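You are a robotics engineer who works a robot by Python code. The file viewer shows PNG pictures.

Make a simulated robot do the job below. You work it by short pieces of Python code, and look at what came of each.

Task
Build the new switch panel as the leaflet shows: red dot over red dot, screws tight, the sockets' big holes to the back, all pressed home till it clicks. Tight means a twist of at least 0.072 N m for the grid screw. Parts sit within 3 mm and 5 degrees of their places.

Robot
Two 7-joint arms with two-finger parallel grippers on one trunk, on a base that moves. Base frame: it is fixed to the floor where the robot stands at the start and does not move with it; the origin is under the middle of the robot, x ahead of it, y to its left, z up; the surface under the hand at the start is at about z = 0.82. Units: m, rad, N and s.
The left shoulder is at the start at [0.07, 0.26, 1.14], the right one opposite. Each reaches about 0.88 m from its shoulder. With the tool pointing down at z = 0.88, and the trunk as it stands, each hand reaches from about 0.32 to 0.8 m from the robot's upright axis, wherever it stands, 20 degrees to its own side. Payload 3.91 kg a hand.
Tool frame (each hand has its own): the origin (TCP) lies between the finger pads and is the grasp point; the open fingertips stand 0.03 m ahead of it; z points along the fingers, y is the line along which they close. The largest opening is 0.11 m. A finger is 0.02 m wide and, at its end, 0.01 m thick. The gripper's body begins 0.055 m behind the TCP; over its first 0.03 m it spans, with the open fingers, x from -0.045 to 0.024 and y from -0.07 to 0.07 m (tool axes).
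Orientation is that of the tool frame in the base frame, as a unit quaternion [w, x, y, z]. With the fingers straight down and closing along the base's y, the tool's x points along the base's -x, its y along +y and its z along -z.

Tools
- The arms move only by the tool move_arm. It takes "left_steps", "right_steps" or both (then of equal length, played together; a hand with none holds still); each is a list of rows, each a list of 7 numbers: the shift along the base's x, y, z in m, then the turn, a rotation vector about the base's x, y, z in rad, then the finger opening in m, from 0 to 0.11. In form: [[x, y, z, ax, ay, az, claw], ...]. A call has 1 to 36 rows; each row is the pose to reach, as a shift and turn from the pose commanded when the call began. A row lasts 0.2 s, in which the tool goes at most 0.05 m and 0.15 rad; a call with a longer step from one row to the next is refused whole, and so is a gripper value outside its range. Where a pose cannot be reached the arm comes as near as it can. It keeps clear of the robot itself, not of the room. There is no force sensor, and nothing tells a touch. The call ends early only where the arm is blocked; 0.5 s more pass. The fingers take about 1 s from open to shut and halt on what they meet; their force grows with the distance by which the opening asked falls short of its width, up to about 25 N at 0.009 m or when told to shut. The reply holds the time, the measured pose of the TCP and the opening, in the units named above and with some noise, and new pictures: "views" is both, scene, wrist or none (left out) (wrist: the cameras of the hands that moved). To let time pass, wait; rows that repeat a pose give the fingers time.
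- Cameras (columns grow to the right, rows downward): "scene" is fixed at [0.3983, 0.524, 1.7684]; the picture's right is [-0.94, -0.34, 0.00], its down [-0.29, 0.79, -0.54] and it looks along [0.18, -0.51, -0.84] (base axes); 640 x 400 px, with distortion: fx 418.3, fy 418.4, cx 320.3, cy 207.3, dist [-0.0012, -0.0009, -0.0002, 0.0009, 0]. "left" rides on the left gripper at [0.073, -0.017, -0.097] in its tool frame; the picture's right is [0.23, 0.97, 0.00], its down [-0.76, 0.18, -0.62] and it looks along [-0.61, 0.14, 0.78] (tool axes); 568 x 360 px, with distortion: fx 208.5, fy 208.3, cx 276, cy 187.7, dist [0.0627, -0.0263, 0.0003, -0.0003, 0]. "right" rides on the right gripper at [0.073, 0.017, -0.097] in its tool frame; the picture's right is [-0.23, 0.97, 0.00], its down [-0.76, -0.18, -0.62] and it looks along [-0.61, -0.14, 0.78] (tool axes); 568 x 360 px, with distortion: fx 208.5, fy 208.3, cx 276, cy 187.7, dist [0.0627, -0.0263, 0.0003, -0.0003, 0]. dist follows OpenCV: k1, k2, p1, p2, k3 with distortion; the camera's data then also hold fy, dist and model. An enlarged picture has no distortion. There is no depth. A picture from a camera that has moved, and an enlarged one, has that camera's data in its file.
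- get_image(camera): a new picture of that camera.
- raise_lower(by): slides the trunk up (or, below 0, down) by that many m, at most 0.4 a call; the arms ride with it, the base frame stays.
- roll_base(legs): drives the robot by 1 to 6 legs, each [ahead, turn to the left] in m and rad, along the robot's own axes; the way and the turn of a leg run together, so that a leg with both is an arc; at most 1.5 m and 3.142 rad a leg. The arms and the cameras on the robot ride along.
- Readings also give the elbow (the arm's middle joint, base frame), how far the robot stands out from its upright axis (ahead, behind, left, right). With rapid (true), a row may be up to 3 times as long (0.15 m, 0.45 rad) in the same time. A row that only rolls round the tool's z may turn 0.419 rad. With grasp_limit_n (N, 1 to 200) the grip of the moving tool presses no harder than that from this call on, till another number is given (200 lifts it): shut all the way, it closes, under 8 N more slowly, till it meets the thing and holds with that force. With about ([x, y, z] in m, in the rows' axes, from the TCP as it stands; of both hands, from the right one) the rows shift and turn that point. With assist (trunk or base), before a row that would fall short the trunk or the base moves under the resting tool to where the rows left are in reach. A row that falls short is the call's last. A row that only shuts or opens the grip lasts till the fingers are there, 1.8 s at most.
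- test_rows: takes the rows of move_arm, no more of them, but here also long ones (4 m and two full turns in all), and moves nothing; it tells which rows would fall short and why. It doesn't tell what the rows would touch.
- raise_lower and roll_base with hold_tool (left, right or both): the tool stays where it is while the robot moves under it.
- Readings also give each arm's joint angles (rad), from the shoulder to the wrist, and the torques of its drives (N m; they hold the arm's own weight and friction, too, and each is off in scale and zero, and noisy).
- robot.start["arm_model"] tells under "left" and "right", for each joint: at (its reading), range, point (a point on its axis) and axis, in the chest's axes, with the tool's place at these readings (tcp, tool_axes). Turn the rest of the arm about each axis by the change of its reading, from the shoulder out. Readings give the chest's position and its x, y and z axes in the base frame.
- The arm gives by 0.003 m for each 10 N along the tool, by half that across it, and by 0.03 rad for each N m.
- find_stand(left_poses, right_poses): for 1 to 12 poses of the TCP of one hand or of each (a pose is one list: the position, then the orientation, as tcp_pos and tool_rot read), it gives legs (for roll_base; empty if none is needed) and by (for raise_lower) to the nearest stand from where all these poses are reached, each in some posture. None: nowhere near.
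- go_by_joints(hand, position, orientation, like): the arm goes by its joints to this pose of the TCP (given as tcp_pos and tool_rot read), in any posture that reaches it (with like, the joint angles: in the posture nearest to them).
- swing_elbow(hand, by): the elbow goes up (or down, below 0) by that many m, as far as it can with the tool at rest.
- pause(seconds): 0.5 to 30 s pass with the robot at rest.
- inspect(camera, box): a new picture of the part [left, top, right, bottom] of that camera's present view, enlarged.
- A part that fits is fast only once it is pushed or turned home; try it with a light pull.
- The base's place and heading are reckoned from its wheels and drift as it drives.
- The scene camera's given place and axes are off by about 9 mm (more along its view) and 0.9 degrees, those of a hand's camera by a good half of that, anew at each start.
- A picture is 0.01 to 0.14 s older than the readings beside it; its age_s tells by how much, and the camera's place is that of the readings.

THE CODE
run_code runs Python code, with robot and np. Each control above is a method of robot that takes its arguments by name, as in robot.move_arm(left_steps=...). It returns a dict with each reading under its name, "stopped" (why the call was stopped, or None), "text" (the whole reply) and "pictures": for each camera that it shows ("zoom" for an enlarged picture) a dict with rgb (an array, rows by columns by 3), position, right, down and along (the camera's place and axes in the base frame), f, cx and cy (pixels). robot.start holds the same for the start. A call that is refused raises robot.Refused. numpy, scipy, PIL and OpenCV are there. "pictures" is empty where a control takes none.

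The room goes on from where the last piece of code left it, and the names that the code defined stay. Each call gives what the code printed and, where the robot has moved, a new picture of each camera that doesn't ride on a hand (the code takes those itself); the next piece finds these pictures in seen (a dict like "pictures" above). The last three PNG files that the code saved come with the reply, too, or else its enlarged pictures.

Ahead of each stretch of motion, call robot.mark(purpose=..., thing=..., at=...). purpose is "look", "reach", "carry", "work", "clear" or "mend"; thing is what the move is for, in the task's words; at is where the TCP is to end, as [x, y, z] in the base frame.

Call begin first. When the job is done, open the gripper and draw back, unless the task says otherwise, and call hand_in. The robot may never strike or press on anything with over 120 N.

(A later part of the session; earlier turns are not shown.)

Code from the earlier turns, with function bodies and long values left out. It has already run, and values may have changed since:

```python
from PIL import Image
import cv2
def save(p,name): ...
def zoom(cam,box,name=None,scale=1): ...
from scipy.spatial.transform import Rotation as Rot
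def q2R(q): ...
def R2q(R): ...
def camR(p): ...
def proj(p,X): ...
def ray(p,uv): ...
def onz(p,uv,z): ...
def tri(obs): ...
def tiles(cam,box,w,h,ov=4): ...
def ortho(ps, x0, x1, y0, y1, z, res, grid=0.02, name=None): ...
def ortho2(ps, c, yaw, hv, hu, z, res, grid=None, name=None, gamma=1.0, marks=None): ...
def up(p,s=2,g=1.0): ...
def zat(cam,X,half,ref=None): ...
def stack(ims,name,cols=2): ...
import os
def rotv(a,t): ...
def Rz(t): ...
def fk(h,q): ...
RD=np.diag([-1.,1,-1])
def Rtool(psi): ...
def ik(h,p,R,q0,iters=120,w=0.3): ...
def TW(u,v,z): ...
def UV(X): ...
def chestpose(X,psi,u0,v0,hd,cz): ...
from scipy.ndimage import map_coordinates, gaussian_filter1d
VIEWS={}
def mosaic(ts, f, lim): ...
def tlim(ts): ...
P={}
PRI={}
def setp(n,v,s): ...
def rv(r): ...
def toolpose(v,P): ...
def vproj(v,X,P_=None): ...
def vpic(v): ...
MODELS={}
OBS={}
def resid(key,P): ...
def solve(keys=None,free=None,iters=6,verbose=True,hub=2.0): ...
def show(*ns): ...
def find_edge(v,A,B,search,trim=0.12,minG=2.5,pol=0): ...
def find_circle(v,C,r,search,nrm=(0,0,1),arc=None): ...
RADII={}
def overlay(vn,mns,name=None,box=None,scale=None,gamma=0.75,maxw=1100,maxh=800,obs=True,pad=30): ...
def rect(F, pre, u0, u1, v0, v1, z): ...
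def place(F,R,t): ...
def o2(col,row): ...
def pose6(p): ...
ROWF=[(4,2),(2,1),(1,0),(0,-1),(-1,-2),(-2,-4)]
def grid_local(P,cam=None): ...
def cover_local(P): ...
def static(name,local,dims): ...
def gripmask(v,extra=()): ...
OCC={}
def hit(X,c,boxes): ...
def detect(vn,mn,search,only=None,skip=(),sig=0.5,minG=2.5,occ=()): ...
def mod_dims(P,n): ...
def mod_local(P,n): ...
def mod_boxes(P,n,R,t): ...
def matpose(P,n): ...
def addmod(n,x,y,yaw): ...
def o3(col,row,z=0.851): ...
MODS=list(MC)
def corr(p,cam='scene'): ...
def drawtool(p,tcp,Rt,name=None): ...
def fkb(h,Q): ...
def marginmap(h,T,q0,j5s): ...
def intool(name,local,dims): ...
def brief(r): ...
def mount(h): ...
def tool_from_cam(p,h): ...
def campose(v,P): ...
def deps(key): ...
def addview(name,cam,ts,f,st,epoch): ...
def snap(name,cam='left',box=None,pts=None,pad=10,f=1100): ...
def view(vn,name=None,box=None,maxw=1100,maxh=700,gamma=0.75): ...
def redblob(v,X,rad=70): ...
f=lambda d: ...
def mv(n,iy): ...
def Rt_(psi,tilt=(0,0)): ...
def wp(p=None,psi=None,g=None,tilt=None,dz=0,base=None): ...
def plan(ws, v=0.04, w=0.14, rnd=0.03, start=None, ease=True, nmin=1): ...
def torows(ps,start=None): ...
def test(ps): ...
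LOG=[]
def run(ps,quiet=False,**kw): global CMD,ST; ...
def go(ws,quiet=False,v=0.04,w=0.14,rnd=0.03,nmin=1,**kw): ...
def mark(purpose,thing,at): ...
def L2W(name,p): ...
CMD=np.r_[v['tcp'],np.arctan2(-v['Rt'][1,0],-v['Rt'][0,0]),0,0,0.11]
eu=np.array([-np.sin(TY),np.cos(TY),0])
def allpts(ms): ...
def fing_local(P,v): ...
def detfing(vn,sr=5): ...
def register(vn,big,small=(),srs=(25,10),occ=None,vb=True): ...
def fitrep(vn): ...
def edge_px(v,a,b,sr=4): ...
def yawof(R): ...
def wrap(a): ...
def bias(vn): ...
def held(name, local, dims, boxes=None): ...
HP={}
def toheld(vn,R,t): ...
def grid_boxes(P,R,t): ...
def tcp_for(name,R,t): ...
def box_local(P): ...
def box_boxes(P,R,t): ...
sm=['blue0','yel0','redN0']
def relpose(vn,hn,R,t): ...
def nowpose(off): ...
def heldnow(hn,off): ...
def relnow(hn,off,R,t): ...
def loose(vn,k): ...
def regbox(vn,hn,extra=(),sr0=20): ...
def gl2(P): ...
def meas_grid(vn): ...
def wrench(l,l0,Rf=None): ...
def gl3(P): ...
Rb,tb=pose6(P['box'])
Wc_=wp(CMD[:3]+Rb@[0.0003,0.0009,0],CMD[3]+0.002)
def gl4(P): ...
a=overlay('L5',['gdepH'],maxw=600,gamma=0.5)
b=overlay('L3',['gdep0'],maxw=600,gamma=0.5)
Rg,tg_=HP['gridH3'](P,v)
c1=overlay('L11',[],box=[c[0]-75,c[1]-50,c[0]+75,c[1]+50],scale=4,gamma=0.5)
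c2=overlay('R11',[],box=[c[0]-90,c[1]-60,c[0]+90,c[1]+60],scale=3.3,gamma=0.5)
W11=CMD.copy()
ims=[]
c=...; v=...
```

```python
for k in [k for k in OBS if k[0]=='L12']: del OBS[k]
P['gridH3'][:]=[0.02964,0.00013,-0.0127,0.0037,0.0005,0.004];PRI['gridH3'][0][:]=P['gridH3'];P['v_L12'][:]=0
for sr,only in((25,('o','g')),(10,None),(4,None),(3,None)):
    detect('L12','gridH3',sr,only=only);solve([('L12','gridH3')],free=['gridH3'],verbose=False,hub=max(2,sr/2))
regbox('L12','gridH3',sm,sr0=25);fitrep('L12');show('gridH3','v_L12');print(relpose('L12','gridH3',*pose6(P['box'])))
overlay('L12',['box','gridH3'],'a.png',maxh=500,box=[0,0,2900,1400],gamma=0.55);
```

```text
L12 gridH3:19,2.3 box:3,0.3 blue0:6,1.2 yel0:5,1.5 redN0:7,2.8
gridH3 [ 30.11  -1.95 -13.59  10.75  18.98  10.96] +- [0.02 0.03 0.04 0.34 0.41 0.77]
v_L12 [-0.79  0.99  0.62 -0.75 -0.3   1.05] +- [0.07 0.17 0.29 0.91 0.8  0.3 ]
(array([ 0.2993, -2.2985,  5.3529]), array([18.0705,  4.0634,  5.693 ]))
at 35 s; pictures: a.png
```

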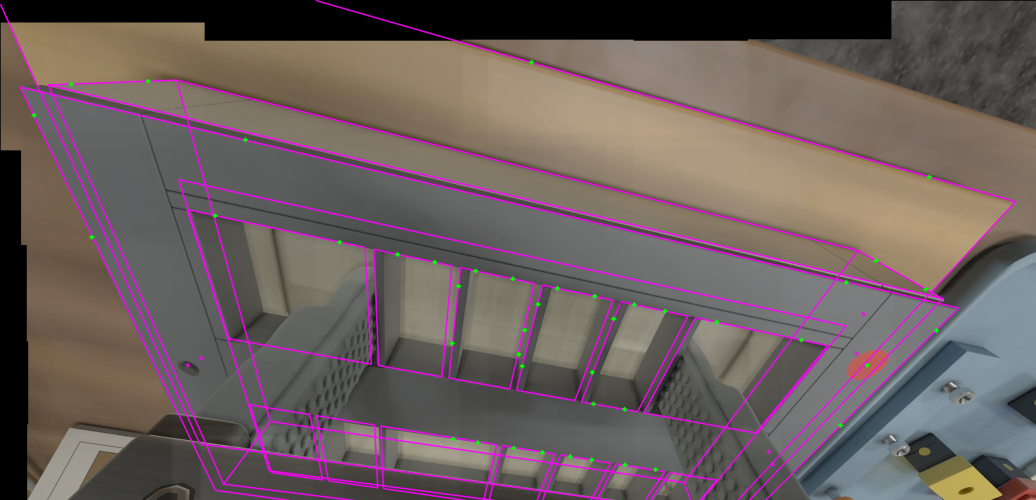

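```python
lib6=r'''
def gradmaps(v,sig=2.0):
    if v.get('gsig')!=sig:
        I=cv2.GaussianBlur(np.sqrt(v['rgb'].astype(np.float32)),(0,0),sig)
        v['gx']=cv2.Sobel(I,cv2.CV_32F,1,0,ksize=3)/8;v['gy']=cv2.Sobel(I,cv2.CV_32F,0,1,ksize=3)/8;v['gsig']=sig
        for w in VIEWS.values():
            if w is not v: w.pop('gx',0);w.pop('gy',0);w.pop('gsig',0)
    return v['gx'],v['gy']
def coarse(vn,mns,pn,idx,rng,step,only=None,skip=(),occ=(),sig=2.0,n=14):
    # linearised search over some parameters for the best edge score
    v=VIEWS[vn];gx,gy=gradmaps(v,sig);R,t,_=campose(v,P);H,W=v['ok'].shape
    if isinstance(mns,str): mns=[mns]
    s=np.linspace(0.1,0.9,n)[:,None]
    def samples():
        X=[];D=[]
        for mn in mns:
            for k,S in MODELS[mn][1](P,v).items():
                if len(S)!=2 or (only and not any(k.startswith(o) for o in only)) or any(k.startswith(o) for o in skip): continue
                X.append(S[0]+s*(S[1]-S[0]));D.append(np.tile(S[1]-S[0],(n,1)))
        return np.concatenate(X),np.concatenate(D)
    X,D=samples();boxes=[b for m in set(list(mns)+list(occ)) if m in OCC for b in OCC[m](P,v)]
    uv=vproj(v,X);tg=vproj(v,X+D*0.01)-uv;L=np.linalg.norm(tg,axis=1);nr=np.stack([-tg[:,1],tg[:,0]],1)/L[:,None]
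    k=((X-t)@R[:,2]>0.02)&(uv[:,0]>45)&(uv[:,0]<W-45)&(uv[:,1]>45)&(uv[:,1]<H-45)
    if boxes: k&=~hit(X,t,boxes)
    ii=np.where(k)[0];ui=uv[ii].astype(int);g=v['ok'][ui[:,1],ui[:,0]]
    if 'mask' in v: g&=~v['mask'][ui[:,1],ui[:,0]]
    ii=ii[g];J=[]
    for i in idx:
        P[pn][i]+=1e-4;J.append((vproj(v,samples()[0])-uv)[ii]/1e-4);P[pn][i]-=1e-4
    J=np.array(J);uv=uv[ii];nr=nr[ii];wt=np.sqrt(np.minimum(L[ii]*100,400))
    G=np.stack(np.meshgrid(*[np.arange(-r,r+1e-9,st) for r,st in zip(rng,step)],indexing='ij'),-1).reshape(-1,len(idx));sc=[]
    for c in range(0,len(G),1500):
        U=(uv+np.einsum('gi,ink->gnk',G[c:c+1500],J)).astype(np.float32)
        a=cv2.remap(gx,U[...,0],U[...,1],cv2.INTER_LINEAR);b=cv2.remap(gy,U[...,0],U[...,1],cv2.INTER_LINEAR)
        m=np.linalg.norm(a*nr[:,0,None]+b*nr[:,1,None],axis=2);sc.append((np.sqrt(m)*wt).sum(1)/wt.sum())
    sc=np.concatenate(sc);b=sc.argmax();P[pn][list(idx)]+=G[b]
    return G[b]*1000,sc[b]/np.median(sc)
'''
open('lib6.py','w').write(lib6); exec(lib6)
P['gridH3'][:]=[0.02964,0.00013,-0.0127,0.0037,0.0005,0.004];PRI['gridH3'][0][:]=P['gridH3']
print(coarse('L12','gridH3','gridH3',[0,1,2],[0.002,0.001,0.003],[0.0002,0.0002,0.0002]))
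for sr in(5,3):
    detect('L12','gridH3',sr);solve([('L12','gridH3')],free=['gridH3'],verbose=False)
P['v_L12'][:]=0
print(coarse('L12',['box']+sm,'v_L12',[0,1,2],[0.003,0.003,0.003],[0.00025]*3,only=('Wf','Wl','Wr','e2','e3','t','u','z'),occ=['gridH3']))
for m in sm: OBS.pop(('L12',m),None)
regbox('L12','gridH3',sm,sr0=10);fitrep('L12');show('gridH3','v_L12');print(relpose('L12','gridH3',*pose6(P['box'])))
```

```text
(array([ 0.4,  0. , -0.4]), np.float64(2.45767989550919))
(array([-0.75,  1.25, -0.25]), np.float64(2.502276036649257))
L12 gridH3:23,0.5 box:3,0.3 blue0:6,1.2 yel0:5,1.5 redN0:7,2.8
gridH3 [ 29.97   0.12 -13.15   2.93  -0.     8.33] +- [0.02 0.02 0.03 0.28 0.28 0.53]
v_L12 [-0.79  0.99  0.62 -0.75 -0.3   1.05] +- [0.07 0.17 0.29 0.91 0.8  0.3 ]
(array([ 0.1679, -0.2211,  5.7938]), array([-0.9326,  1.5814, -2.1836]))
at 35 s; pictures: none, as the robot has not moved
```

```python
W12=CMD.copy();Rg,tg_=HP['gridH3'](P,VIEWS['L12']);Rt12,tt12=toolpose(VIEWS['L12'],P);print((tt12-W12[:3])*1000)
Wn=wp(dz=0.0143,base=W12)
run([wp(dz=0.007,base=W12),Wn,wp(g=0.106,base=Wn)])
Wu=wp(dz=0.023,base=CMD);Wm=wp(Wu[:3]+Rb@[0.030,0,0])
Wt=wp(dz=-0.0062,base=Wm)
mark('work','grid',Wt)
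ps=plan([Wu,Wm,Wt],v=0.015,rnd=0.005)
ps+=[wp(dz=-d,base=Wt) for d in(0.005,0.011,0.017,0.022,0.026)]
run(ps)
print(LOG[-1]['tau'],wrench(LOG[-1],LOG[6]))
snap('L13')
setp('grid',[*(tb+[0,0,0.0054]),P['box'][3],0,0],[0.003,0.003,0.003,0.01,0.004,0.004]);static('grid',grid_local,['gd'])
OCC['grid']=lambda P,v:grid_boxes(P,*pose6(P['grid']))
overlay('L13',['box','grid'],'a.png',maxh=500,box=[0,0,2900,1400],gamma=0.55);
```

```text
[-0.8282 -0.079  15.2899]
t36.6 err mm [-0.46  2.06  0.92] mrad [-2.8 -3.8  3. ] g 0.1061 q [ 1.49  0.16 -2.1   1.58 -1.03 -0.09 -2.62] tau7 -0.06 cz 1.340 
t39.5 err mm [ 2.64 -4.07 28.25] mrad [-0.4 -3.5  2.7] g 0.1057 q [ 1.53  0.19 -2.1   1.52 -1.03 -0.02 -2.7 ] tau7 0.0 cz 1.338 STOP stopped in row 11 (left hand): the arm was blocked; the commanded pose is now the measured one
time: 39.5
left_tcp_pos: [0.4777, -0.2646, 0.9184]
left_tool_rot: [0.001, 0.173, 0.985, 0.0]
left_grip_width: 0.1057
left_joint angles: [1.527, 0.188, -2.101, 1.522, -1.031, -0.019, -2.698]
left_joint torques: [15.32, -0.79, 5.04, -1.25, -0.22, 0.35, 0.0]
left_elbow: [0.6027, -0.1098, 1.3066]
right_tcp_pos: [0.1787, -0.2644, 1.3788]
right_tool_rot: [0.001, 0.489, 0.872, 0.001]
right_grip_width: 0.1099
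right_joint angles: [2.431, 0.408, -1.546, 2.087, -1.463, 0.866, -2.971]
right_joint torques: [20.96, -1.93, 4.06, -3.17, 0.04, -0.07, 0.05]
right_elbow: [-0.0594, -0.3427, 1.6117]
left joints allow a turn about the tool's z of: [0.524, -5.76]
trunk travel left (down, up): [-0.85, 0.09]
robot x, y, heading: [0.106, 0.1173, -1.019]
stands out: [0.571, 0.284, 0.38, 0.441]
chest position: [0.1077, 0.1161, 1.338]
chest axes: [[0.5221, -0.8529, 0.0005], [0.8529, 0.5221, 0.0004], [-0.0006, 0.0002, 1.0]]
stopped in row 11 (left hand): the arm was blocked; the commanded pose is now the measured one
Traceback (most recent call last):
  File "code53", line 10, in <module>
    run(ps)
    ~~~^^^^
RuntimeError: stopped
at 40 s; pictures: scene
```

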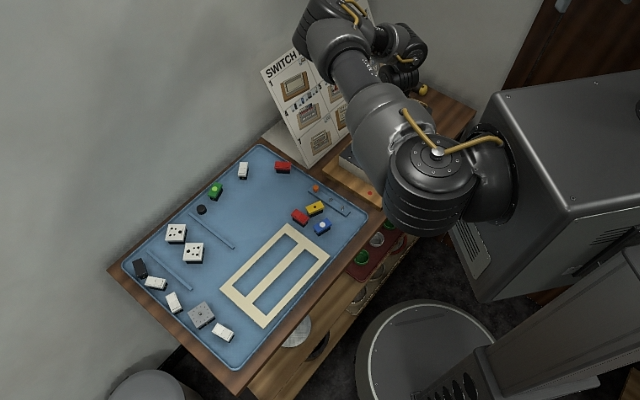

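```python
print(len(ps))
def resync():
    global CMD
    l=LOG[-1];CMD=np.r_[(l['t']+l['rd'])/2,CMD[3]+wrap(yawof(l['R'])-CMD[3]),CMD[4:6],CMD[6]]
resync();print(CMD)
snap('L13')
setp('grid',[*(tb+[0,0,0.0054]),P['box'][3],0,0],[0.003,0.003,0.003,0.01,0.004,0.004]);static('grid',grid_local,['gd'])
OCC['grid']=lambda P,v:grid_boxes(P,*pose6(P['grid']))
overlay('L13',['box','grid'],'a.png',maxh=500,box=[0,0,2900,1400],gamma=0.55);
snap('R13','right',pts=allpts(['box']));ims=[]
for vn in('R8','R11','R13'):
  v=VIEWS[vn]
  for y in(-0.118,0.118):
    c=vproj(v,L2W('box',[-0.073,y,0]));ims.append(overlay(vn,[],box=[c[0]-35,c[1]-25,c[0]+35,c[1]+25],scale=5,gamma=0.5))
stack(ims[0::2]+ims[1::2],'b.png',3)
```

```text
11
[ 0.4785 -0.2649  0.9191 -0.3468  0.      0.      0.106 ]
at 40 s; pictures: a.png, b.png
```

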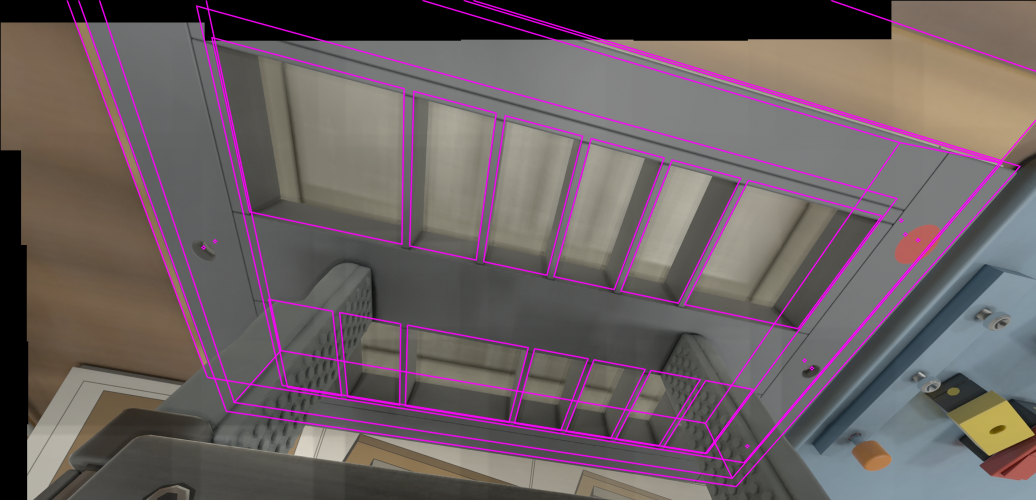

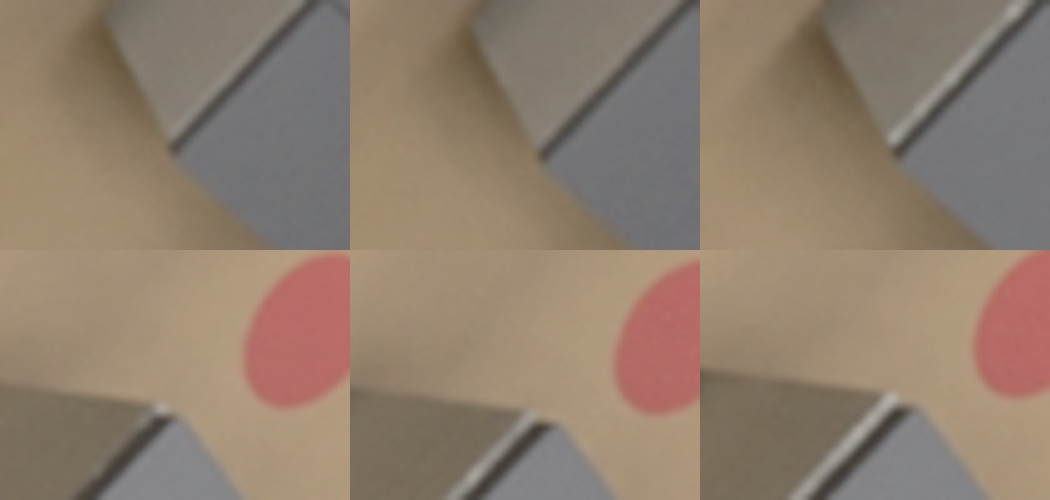

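```python
vn='L13';P['v_L13'][:]=0
print(coarse(vn,['box']+sm,'v_L13',[0,1,2],[0.003,0.003,0.003],[0.00025]*3,only=('Wf','Wl','Wr','of','e3','t','u','z'),skip=('zf',),occ=['grid']))
print(coarse(vn,'grid','grid',[0,1,2],[0.002,0.002,0.002],[0.0002]*3))
for sr in(5,3):
    detect(vn,'grid',sr)
    detect(vn,'box',sr,only=('Wf','Wl','Wr','of','e3'),minG=0.7)
    for m in sm: detect(vn,m,sr,sig=0.8,occ=sm+['grid'])
    solve([k for k in OBS if k[0]==vn],free=['v_L13','grid'],verbose=False)
vn='R13'
print(coarse(vn,['box'],'v_R13',[0,1],[0.003,0.003],[0.00025]*2,only=('Wf','Wl','Wr','of','e3','e2','zf'),occ=['grid'],sig=1.2))
for sr in(4,2):
    detect(vn,'box',sr,only=('Wf','Wl','Wr','of','e3','e2','wdot'),minG=0.7)
    detect(vn,'grid',sr,only=('ol','or','gdot','ghL','ghR','gpin','wF0','wF5'))
    solve([k for k in OBS if k[0] in('R13','L13')],free=['v_R13','v_L13','grid'],verbose=False)
fitrep('L13');fitrep('R13');print(list(OBS[('L13','box')]),list(OBS[('R13','box')]),list(OBS[('R13','grid')]))
def gridrel(n='grid'):
    Rb,tb=pose6(P['box']);Rg,tg_=pose6(P[n]);return (Rb.T@(tg_-tb)*1000).round(2),(Rot.from_matrix(Rb.T@Rg).as_rotvec()*1000).round(1)
print(gridrel());show('v_L13','v_R13')
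Rt13,tt13=toolpose(VIEWS['L13'],P);print('tip above grid top',(tt13[2]-0.03-P['grid'][2])*1000,'cmd err',(tt13-CMD[:3])*1000)
overlay('R13',['box','grid'],'a.png',maxh=600);
```

```text
(array([-1. , -0.5, -1. ]), np.float64(2.3417243526121094))
(array([ 0. , -0.8, -0.2]), np.float64(2.213877004093324))
(array([-1.75,  0.75]), np.float64(1.67760595345966))
L13 grid:41,1.2 box:3,1.3 blue0:2,1.1 yel0:10,1.2 redN0:8,0.9
R13 box:7,0.5 grid:13,0.5
['of', 'Wf', 'Wr'] ['of', 'Wf', 'Wr', 'Wl', 'wdot', 'e2', 'e3'] ['or', 'ol', 'wF0f', 'wF0b', 'wF0r', 'wF0l', 'wF5f', 'wF5b', 'wF5r', 'wF5l', 'ghL', 'gpin', 'gdot']
(array([ 0.31, -0.42,  5.16]), array([-1.4,  4.6, -1.5]))
v_L13 [-0.81 -0.14 -0.84  0.22  3.43 -0.89] +- [0.05 0.09 0.05 0.38 0.55 0.22]
v_R13 [-0.48  0.1  -0.52  0.87  1.23  0.22] +- [0.36 0.39 0.3  0.68 0.69 0.61]
tip above grid top 0.8042941493487943 cmd err [-0.0545 -0.423  -0.1542]
at 40 s; pictures: a.png
```

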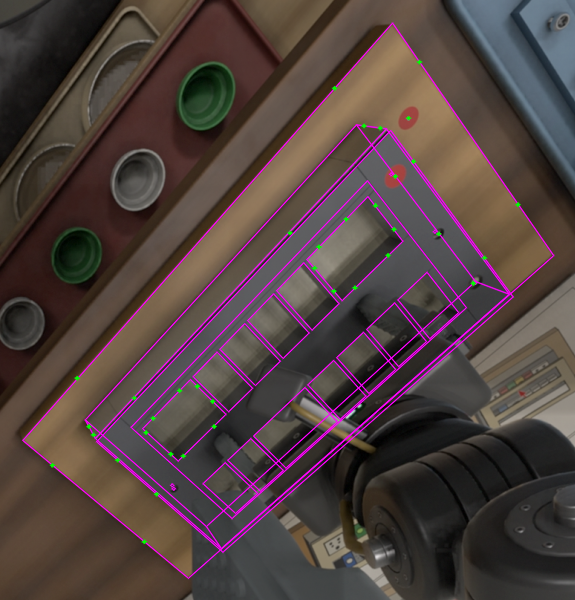

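```python
def oview(vn,c,yaw,hv,hu,z,res,grid=None,gamma=0.6,marks=None):
    ortho2(vpic(vn),c,yaw,hv,hu,z,res,grid,'t1.png',gamma=gamma,marks=marks);im=np.array(Image.open('t1.png'));os.remove('t1.png');return im
by=P['box'][3];zb=P['box'][2]
print(Rb.T@(vpic('L13')['position']-tb))
ims=[oview('L13',L2W('box',[-0.073,y,0]),by,0.004,0.008,zb,0.00004,0.001) for y in(0.116,0.06,0.02)]
ims+=[oview('L13',L2W('grid',[0,y,0]),by,0.005,0.008,P['grid'][2],0.00004,0.002) for y in(0.107,-0.107)]
ims+=[oview('R13',L2W('grid',[0.045,0.107,0]),by,0.006,0.008,P['grid'][2],0.00004,0.002)]
stack(ims,'a.png',3)
print(resid(('L13','grid'),P).round(1),list(OBS[('L13','grid')]))
```

```text
[-0.0646 -0.0171  0.1262]
[-1.3 -0.4 -1.5  1.9  0.1 -0.5  0.6 -0.2  0.6 -0.1 -0.3 -1.4  0.8  0.1  0.4 -0.5 -2.5 -3.1 -0.4 -0.6  0.6  0.4 -0.2 -0.6  2.9  2.9 -1.1 -0.4 -1.9 -1.7  2.3
  2.2  0.8  2.   1.1  1.9 -0.7 -1.7  1.3  0.   2.1 -0.1  1.1  0.1  0.  -1.2  0.4 -0.1  0.6 -1.8  0.7  1.  -0.5 -0.5 -1.7 -1.6 -3.9 -3.9 -0.   0.3 -3.7 -2.8
 -5.6 -4.8  0.6  0.2  1.   1.6  2.2  2.1  0.4  0.5 -1.  -1.1  1.1 -0.7  0.2  0.9 -0.1 -1.3  3.3  0.7] ['of', 'or', 'ol', 'wB1b', 'wB1r', 'wB2f', 'wB2b', 'wB2r', 'wB2l', 'wB3f', 'wB3b', 'wB3r', 'wB3l', 'wB4f', 'wB4r', 'wB4l', 'wB5l', 'wF0f', 'wF0b', 'wF0r', 'wF0l', 'wF1f', 'wF1b', 'wF1r', 'wF1l', 'wF2f', 'wF2b', 'wF2r', 'wF2l', 'wF3f', 'wF3r', 'wF3l', 'wF4f', 'wF4r', 'wF4l', 'wF5f', 'wF5b', 'wF5r', 'wF5l', 'ghL', 'gdot']
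at 40 s; pictures: a.png
```

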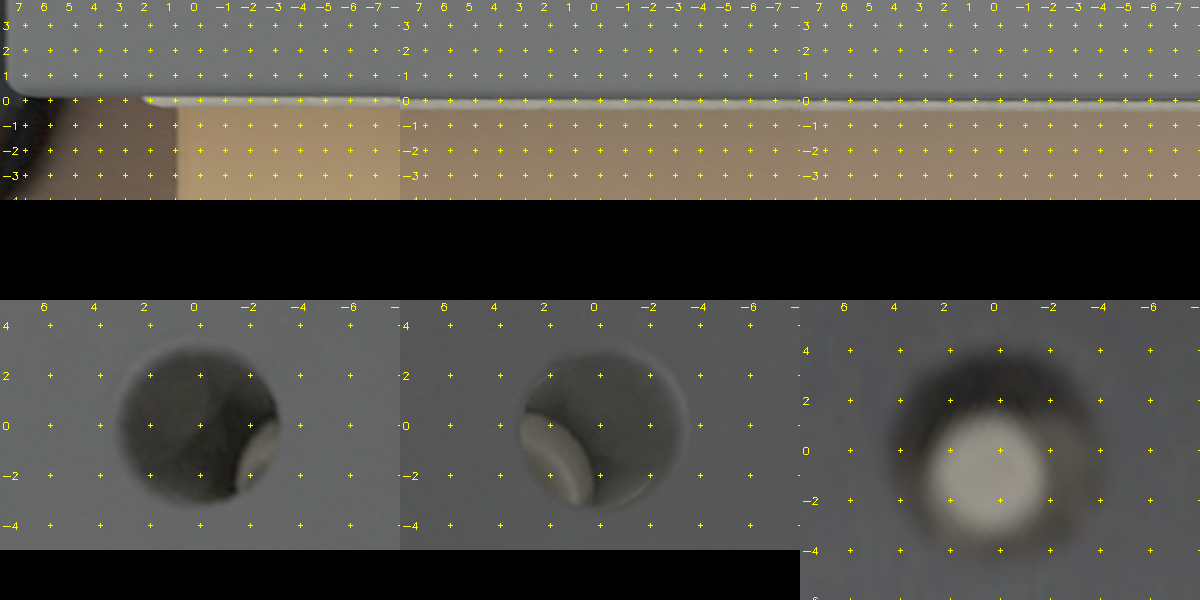

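```python
LB=TW(0.0742,0.6819,0.8215)
def avgzoom(cam,box,n=3):
    ps=[zoom(cam,box) for _ in range(n)];p=dict(ps[0]);p['rgb']=np.mean([q['rgb'] for q in ps],0).round().astype(np.uint8);print(np.abs(ps[0]['rgb'].astype(int)-ps[1]['rgb']).mean());return p
a=avgzoom('scene',[296,105,324,123]);b=avgzoom('scene',[346,33,374,51]);
v=VIEWS['L0'];c=vproj(v,TW(0.0,0.70,0.87));c1=overlay('L0',[],box=[c[0]-170,c[1]-110,c[0]+170,c[1]+110],scale=1.8,gamma=0.9)
v=VIEWS['R0'];c=vproj(v,TW(0.0,0.70,0.87));c2=overlay('R0',[],box=[c[0]-85,c[1]-55,c[0]+85,c[1]+55],scale=3.6,gamma=0.9)
stack([up(a,1,0.8),up(b,1,0.8),c1,c2],'a.png')
```

```text
0.8298409949622166
0.8295641792611251
at 40 s; pictures: a.png
```

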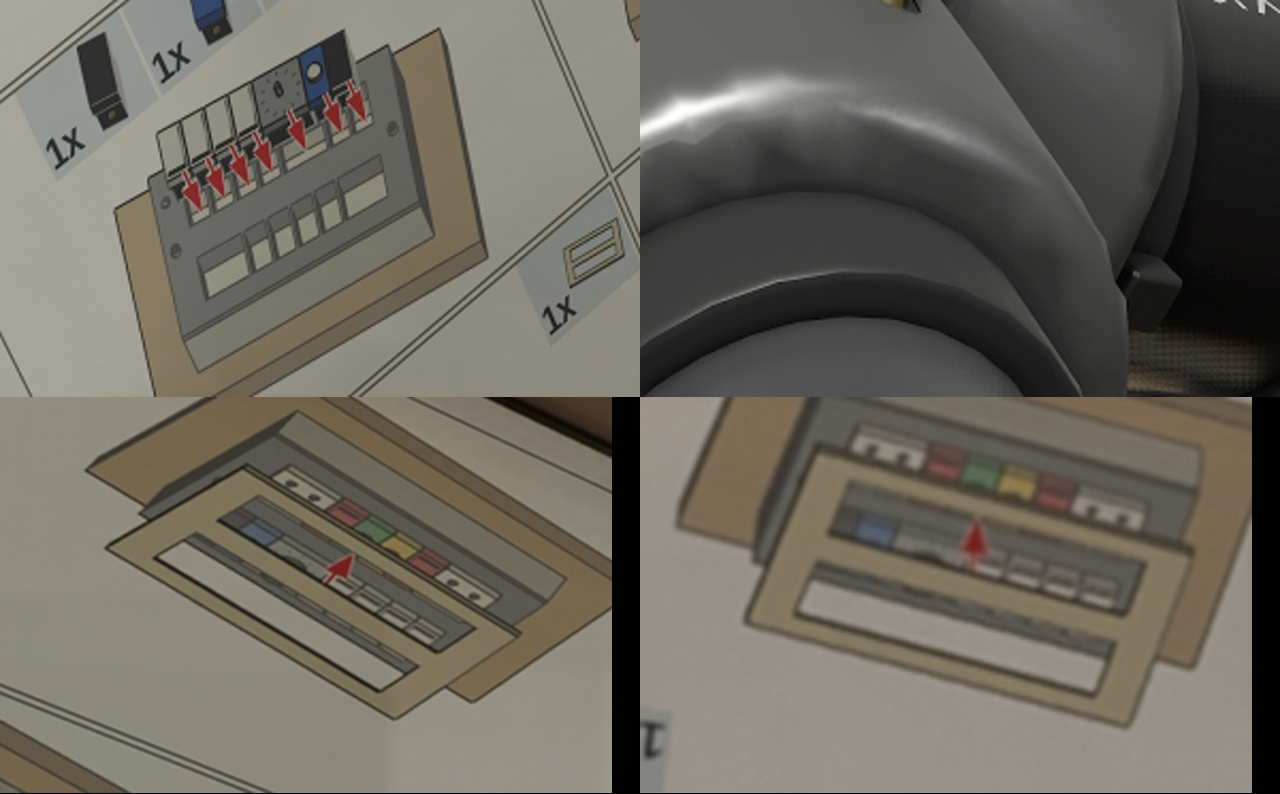

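```python
def profile(im,a,b,lo,hi,st=0.5):
    a=np.array(a,float);b=np.array(b,float);t=(b-a)/np.linalg.norm(b-a);n=np.array([-t[1],t[0]])
    s=np.linspace(0,1,200);o=np.arange(lo,hi,st);G=(a+s[:,None,None]*(b-a)+o[None,:,None]*n).astype(np.float32)
    return o,cv2.remap(im.astype(np.float32),G[...,0],G[...,1],cv2.INTER_CUBIC)
best=None
for db in np.arange(-4,4.1,0.25):
    o,I=profile(a['rgb'],(205,322),(395,212+db),-15,55);pr=I.mean((0,2));sc=np.abs(np.diff(pr[10:70])).sum()
    if best is None or sc>best[0]: best=(sc,db,o,pr,I)
_,db,o,pr,I=best;print(db);print(' '.join('%.0f:%.0f'%(x,y) for x,y in zip(o[::2],pr[::2])))
im=cv2.resize(np.clip((I.transpose(1,0,2)-40)*2.5,0,255).astype(np.uint8),None,fx=3,fy=3,interpolation=cv2.INTER_CUBIC)
b=avgzoom('scene',[300,114,312,122]);
stack([im,np.clip((b['rgb'].astype(int)-30)*2,0,255).astype(np.uint8)],'a.png')
```

```text
1.0
-15:79 -14:77 -13:77 -12:77 -11:77 -10:77 -9:77 -8:77 -7:77 -6:77 -5:77 -4:77 -3:77 -2:78 -1:76 0:65 1:53 2:54 3:63 4:63 5:53 6:54 7:73 8:92 9:97 10:95 11:94 12:94 13:94 14:94 15:94 16:94 17:94 18:94 19:94 20:94 21:94 22:94 23:94 24:94 25:93 26:93 27:93 28:93 29:93 30:93 31:93 32:93 33:93 34:93 35:93 36:95 37:93 38:79 39:58 40:54 41:70 42:86 43:90 44:88 45:87 46:87 47:87 48:87 49:87 50:87 51:87 52:86 53:86 54:86
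0.8295497481108313
at 40 s; pictures: a.png
```

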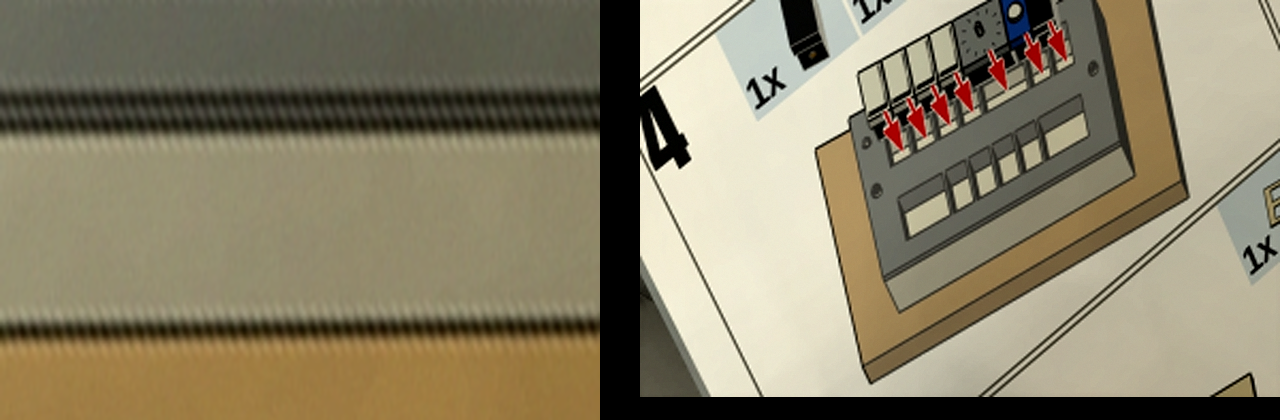

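```python
Z1=avgzoom('scene',[276,66,316,102],2);Z4=avgzoom('scene',[291,98,327,132],2)
S=vpic('S0')
# leaflet plane from its corners in the first scene mosaic
c=corr(robot.start['pictures']['scene']);d=P['ep0']
def ep0(p):
    q=dict(p);Rr=Rz(d[2]);q.update(position=Rr@p['position']+[d[0],d[1],0],right=Rr@p['right'],down=Rr@p['down'],along=Rr@p['along']);return q
c=ep0(c);BL=onz(c,[308.5,167.5],0.823);BR=onz(c,[394.5,90.5],0.823);ex=(BR-BL)/np.linalg.norm(BR-BL)
dd=ray(c,[260.5,70]);TL=c['position']+dd*((BL-c['position'])@ex)/(dd@ex);ey=(TL-BL)/np.linalg.norm(TL-BL);print(UV(BL),UV(BR),UV(TL),TL[2],np.linalg.norm(BR-BL),np.linalg.norm(TL-BL))
def leafrect(p,x0,x1,y0,y1,res):
    xs=np.arange(x0,x1,res);ys=np.arange(y1,y0,-res);X=BL+xs[None,:,None]*ex+ys[:,None,None]*ey;uv=proj(p,X).astype(np.float32)
    return cv2.remap(p['rgb'],uv[...,0],uv[...,1],cv2.INTER_CUBIC)
A1=leafrect(ep0(corr(Z1)),0.01,0.15,0.17,0.26,0.0002);A4=leafrect(ep0(corr(Z4)),0.01,0.15,0.085,0.175,0.0002)
stack([np.clip(A1*1.6,0,255).astype(np.uint8),np.clip(A4*1.6,0,255).astype(np.uint8)],'a.png')
```

```text
0.828904282115869
0.8275516897565072
[0.0731 0.6786] [-0.3416  0.6606] [0.0666 0.8281] 1.0832737024441612 0.4151397177962076 0.3002083806110337
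at 40 s; pictures: a.png
```

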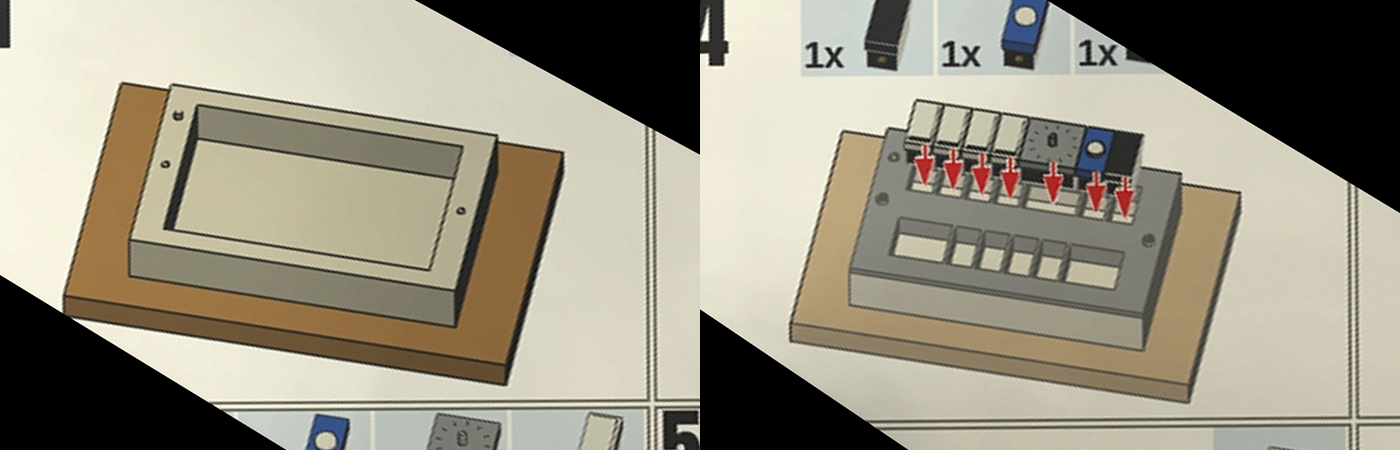

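```python
def darkline(im,a,b,sr=3):
    g=im.astype(np.float32).mean(2);best=None;a=np.array(a,float);b=np.array(b,float)
    for rng,st in((sr,0.5),(0.5,0.05)):
        cand=[]
        for da in np.arange(-rng,rng+1e-6,st):
            for db in np.arange(-rng,rng+1e-6,st):
                s=np.linspace(0,1,300)[:,None];G=((a+[0,da])*(1-s)+(b+[0,db])*s).astype(np.float32)
                f=lambda o:map_coordinates(g,[G[:,1]+o,G[:,0]],order=1).mean()
                cand.append((f(0)+0.5*(f(.5)+f(-.5)),da,db))
        _,da,db=min(cand);a=a+[0,da];b=b+[0,db]
    return np.polyfit([a[0],b[0]],[a[1],b[1]],1)
L1_={'top':((140,241),(450,288)),'bot':((140,277),(450,325)),'Wt':((90,299),(490,361)),'Wb':((90,320),(490,382)),'tb':((190,87),(480,132))}
L4_={'top':((160,269),(435,312)),'mid':((160,273),(435,316)),'bot':((160,306),(435,348)),'Wt':((110,325),(470,381)),'Wb':((110,344),(470,400))}
out={}
for nm,im,LL,x in(('1',A1,L1_,293),('4',A4,L4_,296)):
    out[nm]={k:darkline(im,*ab,sr=1.0 if k in('top','mid') and nm=='4' else 2.5) for k,ab in LL.items()}
    y={k:np.polyval(c,x) for k,c in out[nm].items()};print(nm,{k:(round(y[k],2),round(out[nm][k][0],4)) for k in y})
    print('  top-bot',y['bot']-y['top'],'bot-Wt',y['Wt']-y['bot'],'Wt-Wb',y['Wb']-y['Wt'],'ratio',(y['bot']-y['top'])/(y['Wb']-y['bot']))
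```

```text
1 {'top': (np.float64(265.21), np.float64(0.1576)), 'bot': (np.float64(301.49), np.float64(0.1574)), 'Wt': (np.float64(331.57), np.float64(0.1575)), 'Wb': (np.float64(350.82), np.float64(0.1573)), 'tb': (np.float64(103.18), np.float64(0.1576))}
  top-bot 36.275322580645195 bot-Wt 30.087338709677454 Wt-Wb 19.24924999999996 ratio 0.7352620748489196
4 {'top': (np.float64(290.62), np.float64(0.156)), 'mid': (np.float64(294.42), np.float64(0.1556)), 'bot': (np.float64(327.67), np.float64(0.1556)), 'Wt': (np.float64(354.76), np.float64(0.1557)), 'Wb': (np.float64(372.31), np.float64(0.1554))}
  top-bot 37.05054545454561 bot-Wt 27.092621212120946 Wt-Wb 17.54833333333329 ratio 0.8299675898914767
at 40 s; pictures: none, as the robot has not moved
```

```python
for k in [k for k in OBS if k[0] in('L8','L9','L10','L11','L12','L13','R13') or k[1] in('gridH','gridH2','gridH3')]: del OBS[k]
def e0(X): return Rz(P['ep0'][2])@X+[P['ep0'][0],P['ep0'][1],0]
sA=e0(P['p_s1']);sB=e0(P['p_s2'])
ims=[]
for vn in('L2','L1','L13','L7','L0','R0'):
    v=VIEWS[vn]
    for X in(sA,sB):
        c=vproj(v,X-[0,0,0.003]);s=np.linalg.norm(X-vpic(v)['position'])/1100;h=0.013/s
        ims.append(overlay(vn,[],box=[c[0]-h,c[1]-h,c[0]+h,c[1]+h],scale=100/h,gamma=0.7))
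stack(ims,'a.png',6)
```

```text
at 40 s; pictures: a.png
```

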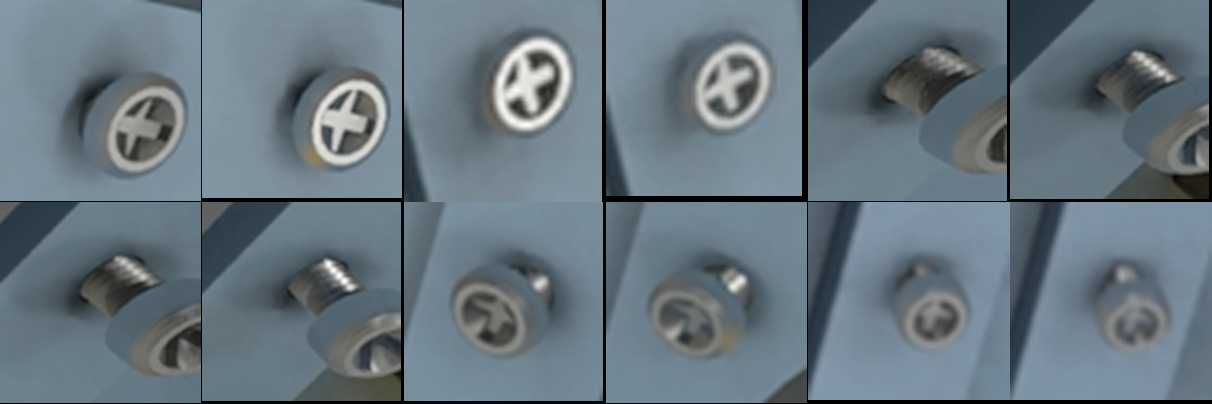

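```python
picks={'L2':[(146,128),(147,119)],'L1':[(129,83),(126,86)],'L0':[(85,116),(82,122)],'R0':[(127,116),(124,120)]}
for i,(n,X) in enumerate((('sA',sA),('sB',sB))):
    ob=[]
    for vn,pk in picks.items():
        v=VIEWS[vn];c=vproj(v,X-[0,0,0.003]);s=np.linalg.norm(X-vpic(v)['position'])/1100;h=0.013/s
        ob.append((vpic(v),np.array([int(c[0]-h),int(c[1]-h)])+(np.array(pk[i])+0.5)*h/100-0.5))
    Y,e=tri(ob);print(n,Y,np.round(np.array(e)*1000,2))
    setp(n,Y,0.003);MODELS[n]=([n],lambda P,v,n=n:{'ring':[P[n]]})
RADII['ring']=0.0028
for n in('sA','sB'):
    for vn in('L2','L1','L0','R0','L6','L7'):
        ob=detect(vn,n,3);print(vn,[round(o[2]*1000,2) for o in ob.values()],end=' ')
solve(verbose=False);show('sA','sB','box','zm','c_left')
def circ(C,r,n=24): th=np.linspace(0,2*np.pi,n+1);return np.array(C)+r*np.c_[np.cos(th),np.sin(th),0*th]
def drawc(vn,circles,C,half,size=300,gamma=0.7,lines=()):
    v=VIEWS[vn];c=vproj(v,C);R,t,_=campose(v,P);h=half*v['f']/((C-t)@R[:,2]);x0,y0=int(c[0]-h),int(c[1]-h);n=int(2*h);s=size/n
    M=np.array([[s,0,(0.5-x0)*s-0.5],[0,s,(0.5-y0)*s-0.5]]);im=cv2.warpAffine(v['rgb'],M,(size,size),flags=cv2.INTER_CUBIC);im=(255*(im/255)**gamma).astype(np.uint8)
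    for X in [circ(cc,r) for cc,r in circles]+[np.array(l) for l in lines]:
        cv2.polylines(im,[np.round(((vproj(v,X)-[x0,y0]+0.5)*s-0.5)*16).astype(np.int32)],False,(255,0,255),1,cv2.LINE_AA,4)
    return im
ims=[]
for vn in('L2','L7','L0','S0'):
    for n in('sA','sB'):
        C=P[n];ims.append(drawc(vn,[(C,0.0028),(C-[0,0,0.0035],0.00425),(C-[0,0,0.0105],0.0025)],C-[0,0,0.005],0.013))
stack(ims,'a.png',4)
```

```text
sA [ 0.5303 -0.045   0.8442] [0.06 0.19 0.16 0.27]
sB [ 0.5683 -0.0581  0.8441] [0.21 0.18 0.31 0.31]
L2 [np.float64(2.85)] L1 [np.float64(3.18)] L0 [np.float64(2.81)] R0 [np.float64(2.73)] L6 [np.float64(2.84)] L7 [np.float64(2.85)] L2 [np.float64(2.85)] L1 [np.float64(3.16)] L0 [] R0 [np.float64(2.7)] L6 [np.float64(3.13)] L7 [np.float64(3.15)] sA [530.35 -44.89 844.46] +- [0.25 0.25 0.65]
sB [567.95 -57.92 844.78] +- [0.26 0.25 0.66]
box [ 475.73 -260.9   882.84 -341.6     0.89   -1.58] +- [0.28 0.25 0.66 0.79 1.   1.03]
zm [824.81] +- [0.65]
c_left [ 1.45 -0.6   8.63 -0.8  -2.3   3.78  0.29  0.36  0.38] +- [0.12 0.32 0.64 0.84 0.69 0.46 0.77 0.34 0.72]
at 40 s; pictures: a.png
```

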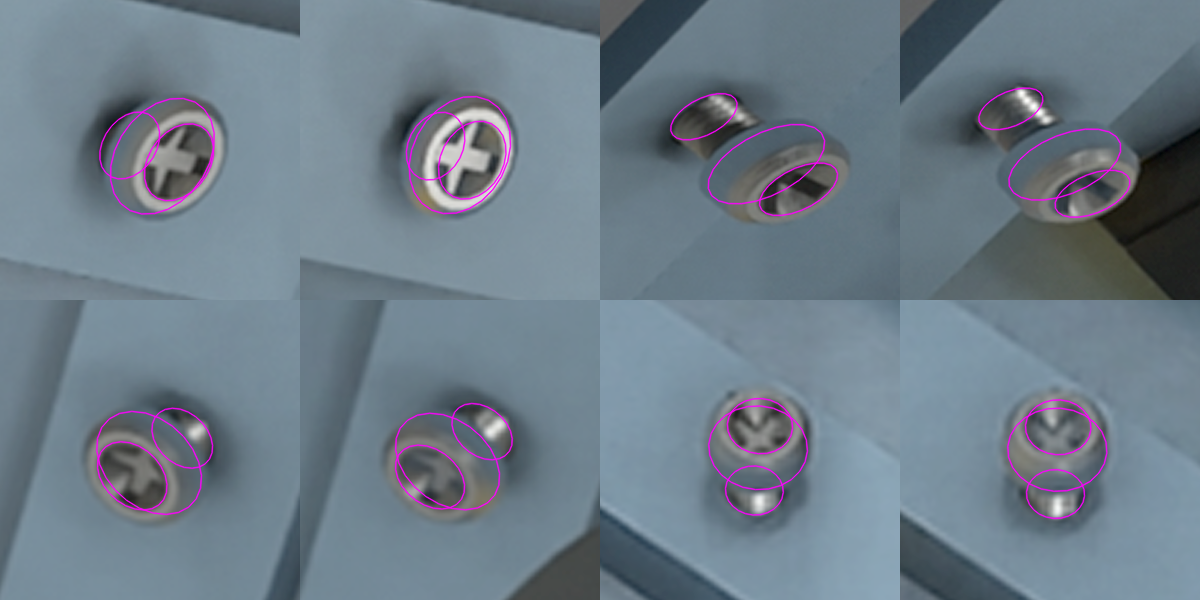

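```python
lib7=r'''
WORLD=['box','grid','cover0']+[n+'0' for n in MODS]
ONLY={'box':('Wf','Wl','Wr','wdot','e0','e1','e2','e3')}
SIG={}
def visible(vn,ms):
    v=VIEWS[vn];R,t,_=campose(v,P);H,W=v['ok'].shape;out=[]
    for m in ms:
        X=np.concatenate([np.array([x[0],(x[0]+x[-1])/2,x[-1]]) for x in MODELS[m][1](P,v).values()]);d=(X-t)@R[:,2];X=X[d>0.03]
        if len(X)==0: continue
        uv=vproj(v,X);k=(uv[:,0]>0)&(uv[:,0]<W-1)&(uv[:,1]>0)&(uv[:,1]<H-1);ui=uv[k].astype(int)
        g=v['ok'][ui[:,1],ui[:,0]]&~v['mask'][ui[:,1],ui[:,0]] if 'mask' in v else v['ok'][ui[:,1],ui[:,0]]
        if g.sum()>=min(3,len(X)): out.append(m)
    return out
def reg(vn,ms=None,hold=(),free=(),rng=0.003,vb=True):
    ms=visible(vn,ms or WORLD);occ=list(WORLD)+list(hold);P['v_'+vn][:]=PRI['v_'+vn][0]
    for k in [k for k in OBS if k[0]==vn and k[1] not in hold]: del OBS[k]
    c=coarse(vn,ms,'v_'+vn,[0,1,2],[rng]*3,[0.0003]*3,occ=occ,skip=('Wb','zf','zb','zl','zr','i') if ms==['box'] else ('Wb','i'),n=8)
    for sr in(5,3):
        for m in ms: detect(vn,m,sr,only=ONLY.get(m),occ=occ,sig=SIG.get(m,0.7 if m in('box','grid','cover0','rack') else 1.0),minG=1.5)
        solve([(vn,m) for m in ms],free=['v_'+vn]+list(free),verbose=False)
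    if vb: print('coarse',c[0],round(c[1],2),end=' ');fitrep(vn);show('v_'+vn)
def tpose(vn): return toolpose(VIEWS[vn],P)
def forget(keep=()):
    for n,v in VIEWS.items():
        if n not in keep and v['rgb'] is not None: v['rgb']=None;v['ok']=None;v.pop('mask',0);v.pop('gx',0);v.pop('gy',0);v.pop('gsig',0)
'''
open('lib7.py','w').write(lib7); exec(lib7)
by=P['box'][3]
hov=wp(P['sA']+[0,0,0.03+0.012],by+np.pi/2,g=0.026)
ws=[wp(dz=0.025,g=0.09),wp(np.r_[hov[:2]-0.03*eu[:2],0.945],hov[3]-0.3,g=0.03),hov]
mark('reach','grid screw',P['sA']+[0,0,0.024])
go(ws,rnd=0.025)
snap('L14')
overlay('L14',visible('L14',WORLD+['sA','sB']),'a.png',box=[0,0,3200,1500],obs=False);
```

```text
t43.3 err mm [ 2.51  0.42 -3.13] mrad [6.2 5.3 0.8] g 0.0262 q [ 1.34  0.72 -2.07  2.1  -1.07 -0.46 -1.16] tau7 -0.06 cz 1.339
at 43 s; pictures: scene, a.png
```

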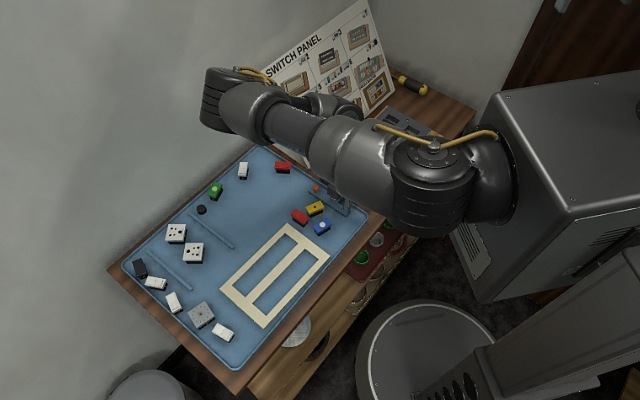

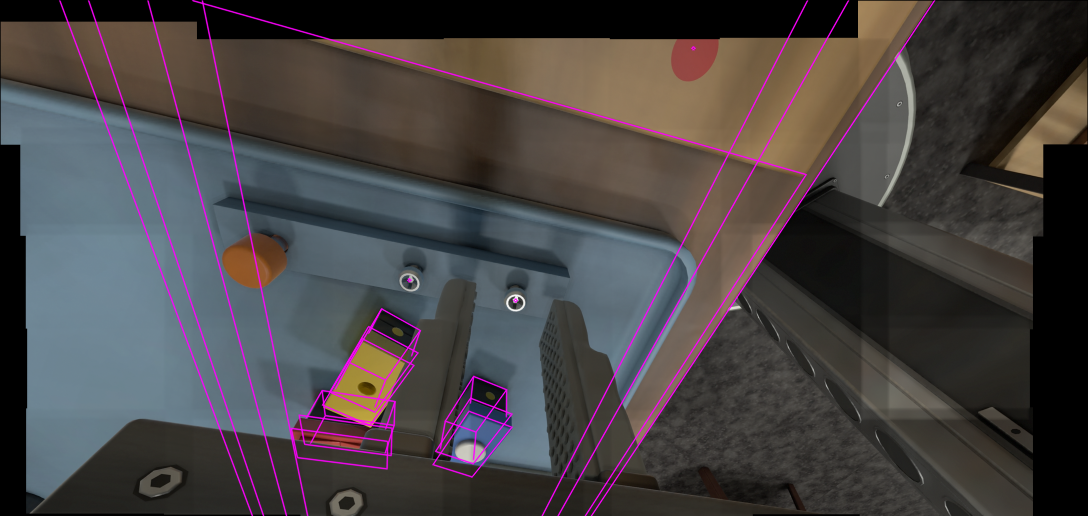

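```python
WORLD+=['sA','sB']
def reg(vn,ms=None,hold=(),free=(),rng=0.003,vb=True):
    ms=visible(vn,ms or WORLD);occ=list(WORLD)+list(hold);P['v_'+vn][:]=PRI['v_'+vn][0]
    for k in [k for k in OBS if k[0]==vn and k[1] not in hold and k[1]!='fing']: del OBS[k]
    me=[m for m in ms if any(len(x)==2 for x in MODELS[m][1](P,VIEWS[vn]).values())]
    c=coarse(vn,me,'v_'+vn,[0,1,2],[rng]*3,[0.0003]*3,occ=occ,skip=('Wb','i'),n=8)
    for sr in(5,3):
        for m in ms: detect(vn,m,sr,only=ONLY.get(m),occ=occ,sig=SIG.get(m,0.7 if m in('box','grid','cover0','rack','sA','sB') else 1.0),minG=1.5)
        solve([(vn,m) for m in ms],free=['v_'+vn]+list(free),verbose=False)
    if vb: print('coarse',c[0],round(c[1],2),end=' ');fitrep(vn);show('v_'+vn)
def detfing(vn,sr=6,only=('ptip','mtip','po','mo')):
    v=VIEWS[vn];m=v.pop('mask');detect(vn,'fing',sr,sig=1.0,only=only,minG=1.2);v['mask']=m
reg('L14');detfing('L14');print(list(OBS[('L14','fing')]),resid(('L14','fing'),P).round(1))
solve(verbose=False);fitrep('L14');show('c_left','fd','v_L14','sA','sB','box')
R,t=tpose('L14');print('screw in tool (upright axes)',((R@RD).T@(P['sA']-t)*1000).round(2),'true-cmd',((t-CMD[:3])*1000).round(2),Rot.from_matrix(R@Rt_(CMD[3]).T).as_rotvec()*1000)
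c=vproj(VIEWS['L14'],t+[0,0,-0.03]);overlay('L14',['fing','sA'],'a.png',box=[c[0]-300,c[1]-200,c[0]+300,c[1]+150],scale=1.5,gamma=0.6);
```

```text
coarse [-0.3 -1.2 -0. ] 2.46 L14 box:1,1.1 redN0:1,0.3 yel0:2,0.7 blue0:3,0.6 sA:1,2.9 sB:1,2.8
v_L14 [-0.29 -1.18 -0.01 -0.97 -0.17  0.06] +- [0.07 0.06 0.13 1.14 1.17 0.57]
['ptip', 'po', 'mtip', 'mo'] [ 1.1  1.3  0.1  0.2  1.1 -0.1 -0.2 -0.4]
L14 box:1,0.7 redN0:1,0.4 yel0:2,0.7 blue0:3,0.4 sA:1,1.4 sB:1,2.1 fing:4,0.4
c_left [ 1.45 -0.61  8.41 -0.68 -2.18  3.93  0.4   0.56  0.32] +- [0.11 0.32 0.45 0.82 0.67 0.45 0.74 0.33 0.69]
fd [ 0.6  29.97  9.71 -0.05] +- [0.08 0.48 0.09 0.29]
v_L14 [-0.23 -0.8  -0.07 -0.81 -0.15 -0.12] +- [0.23 0.24 0.25 1.14 1.17 0.69]
sA [530.3  -44.77 844.65] +- [0.22 0.23 0.56]
sB [567.92 -57.84 844.98] +- [0.23 0.23 0.56]
box [ 475.71 -260.71  882.97 -341.73    0.93   -1.73] +- [0.24 0.23 0.56 0.72 0.99 1.02]
screw in tool (upright axes) [ -0.44   2.11 -38.62] true-cmd [ 2.28 -0.38 -3.2 ] [5.4277 5.1791 0.6454]
at 43 s; pictures: a.png
```

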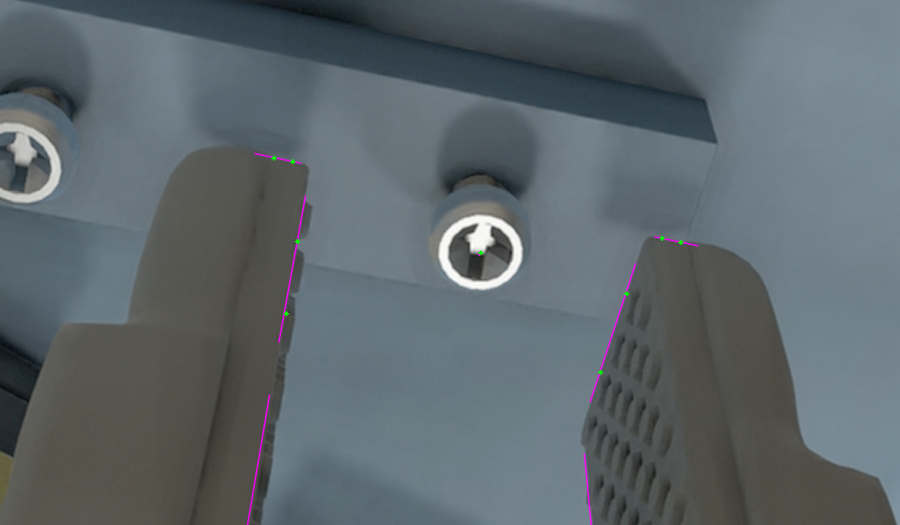

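```python
def sync(vn,k=1.0):
    global CMD
    R,t=tpose(vn);psi=CMD[3]+wrap(yawof(R)-CMD[3]);r=Rot.from_matrix(R@Rt_(psi).T).as_rotvec()
    new=np.r_[t,psi+r[2],r[:2],CMD[6]];d=new-CMD;CMD=CMD+np.array(k)*d;return (d[:6]*1000).round(2)
print(sync('L14'))
Wg=wp(P['sA']+[0,0,0.0242],by+np.pi/2,tilt=(0,0))
go([wp(Wg[:3]+[0,0,0.008],base=Wg),Wg],v=0.008,rnd=0.003)
run([wp(g=0.0)])
snap('L15',box=[120,0,440,240]);reg('L15',[m for m in WORLD if m!='sA'])
R,t=tpose('L15');print('true-cmd',((t-CMD[:3])*1000).round(2))
c=vproj(VIEWS['L15'],t+[0,0,-0.025]);overlay('L15',['fing','sA'],'a.png',box=[c[0]-250,c[1]-200,c[0]+250,c[1]+150],scale=2,gamma=0.6);
```

```text
[ 2.28 -0.38 -3.2   0.65  5.43  5.18]
t44.4 err mm [-1.73  1.17  0.34] mrad [-2.2 -5.8 -0.8] g 0.0262 q [ 1.31  0.71 -2.08  2.08 -1.05 -0.5  -1.18] tau7 -0.05 cz 1.339 
t45.2 err mm [-0.26  0.32  1.63] mrad [ 0.2 -7.2  0. ] g 0.0083 q [ 1.31  0.71 -2.07  2.08 -1.05 -0.5  -1.18] tau7 0.0 cz 1.339 
coarse [-0.6 -0.3 -0.9] 2.86 L15 box:1,0.1 yel0:6,0.5 sB:1,1.6
v_L15 [-0.58 -0.28 -0.76 -0.22  0.3  -0.24] +- [0.06 0.05 0.13 1.17 1.16 0.59]
true-cmd [-0.85  0.04  0.88]
at 45 s; pictures: scene, a.png
```

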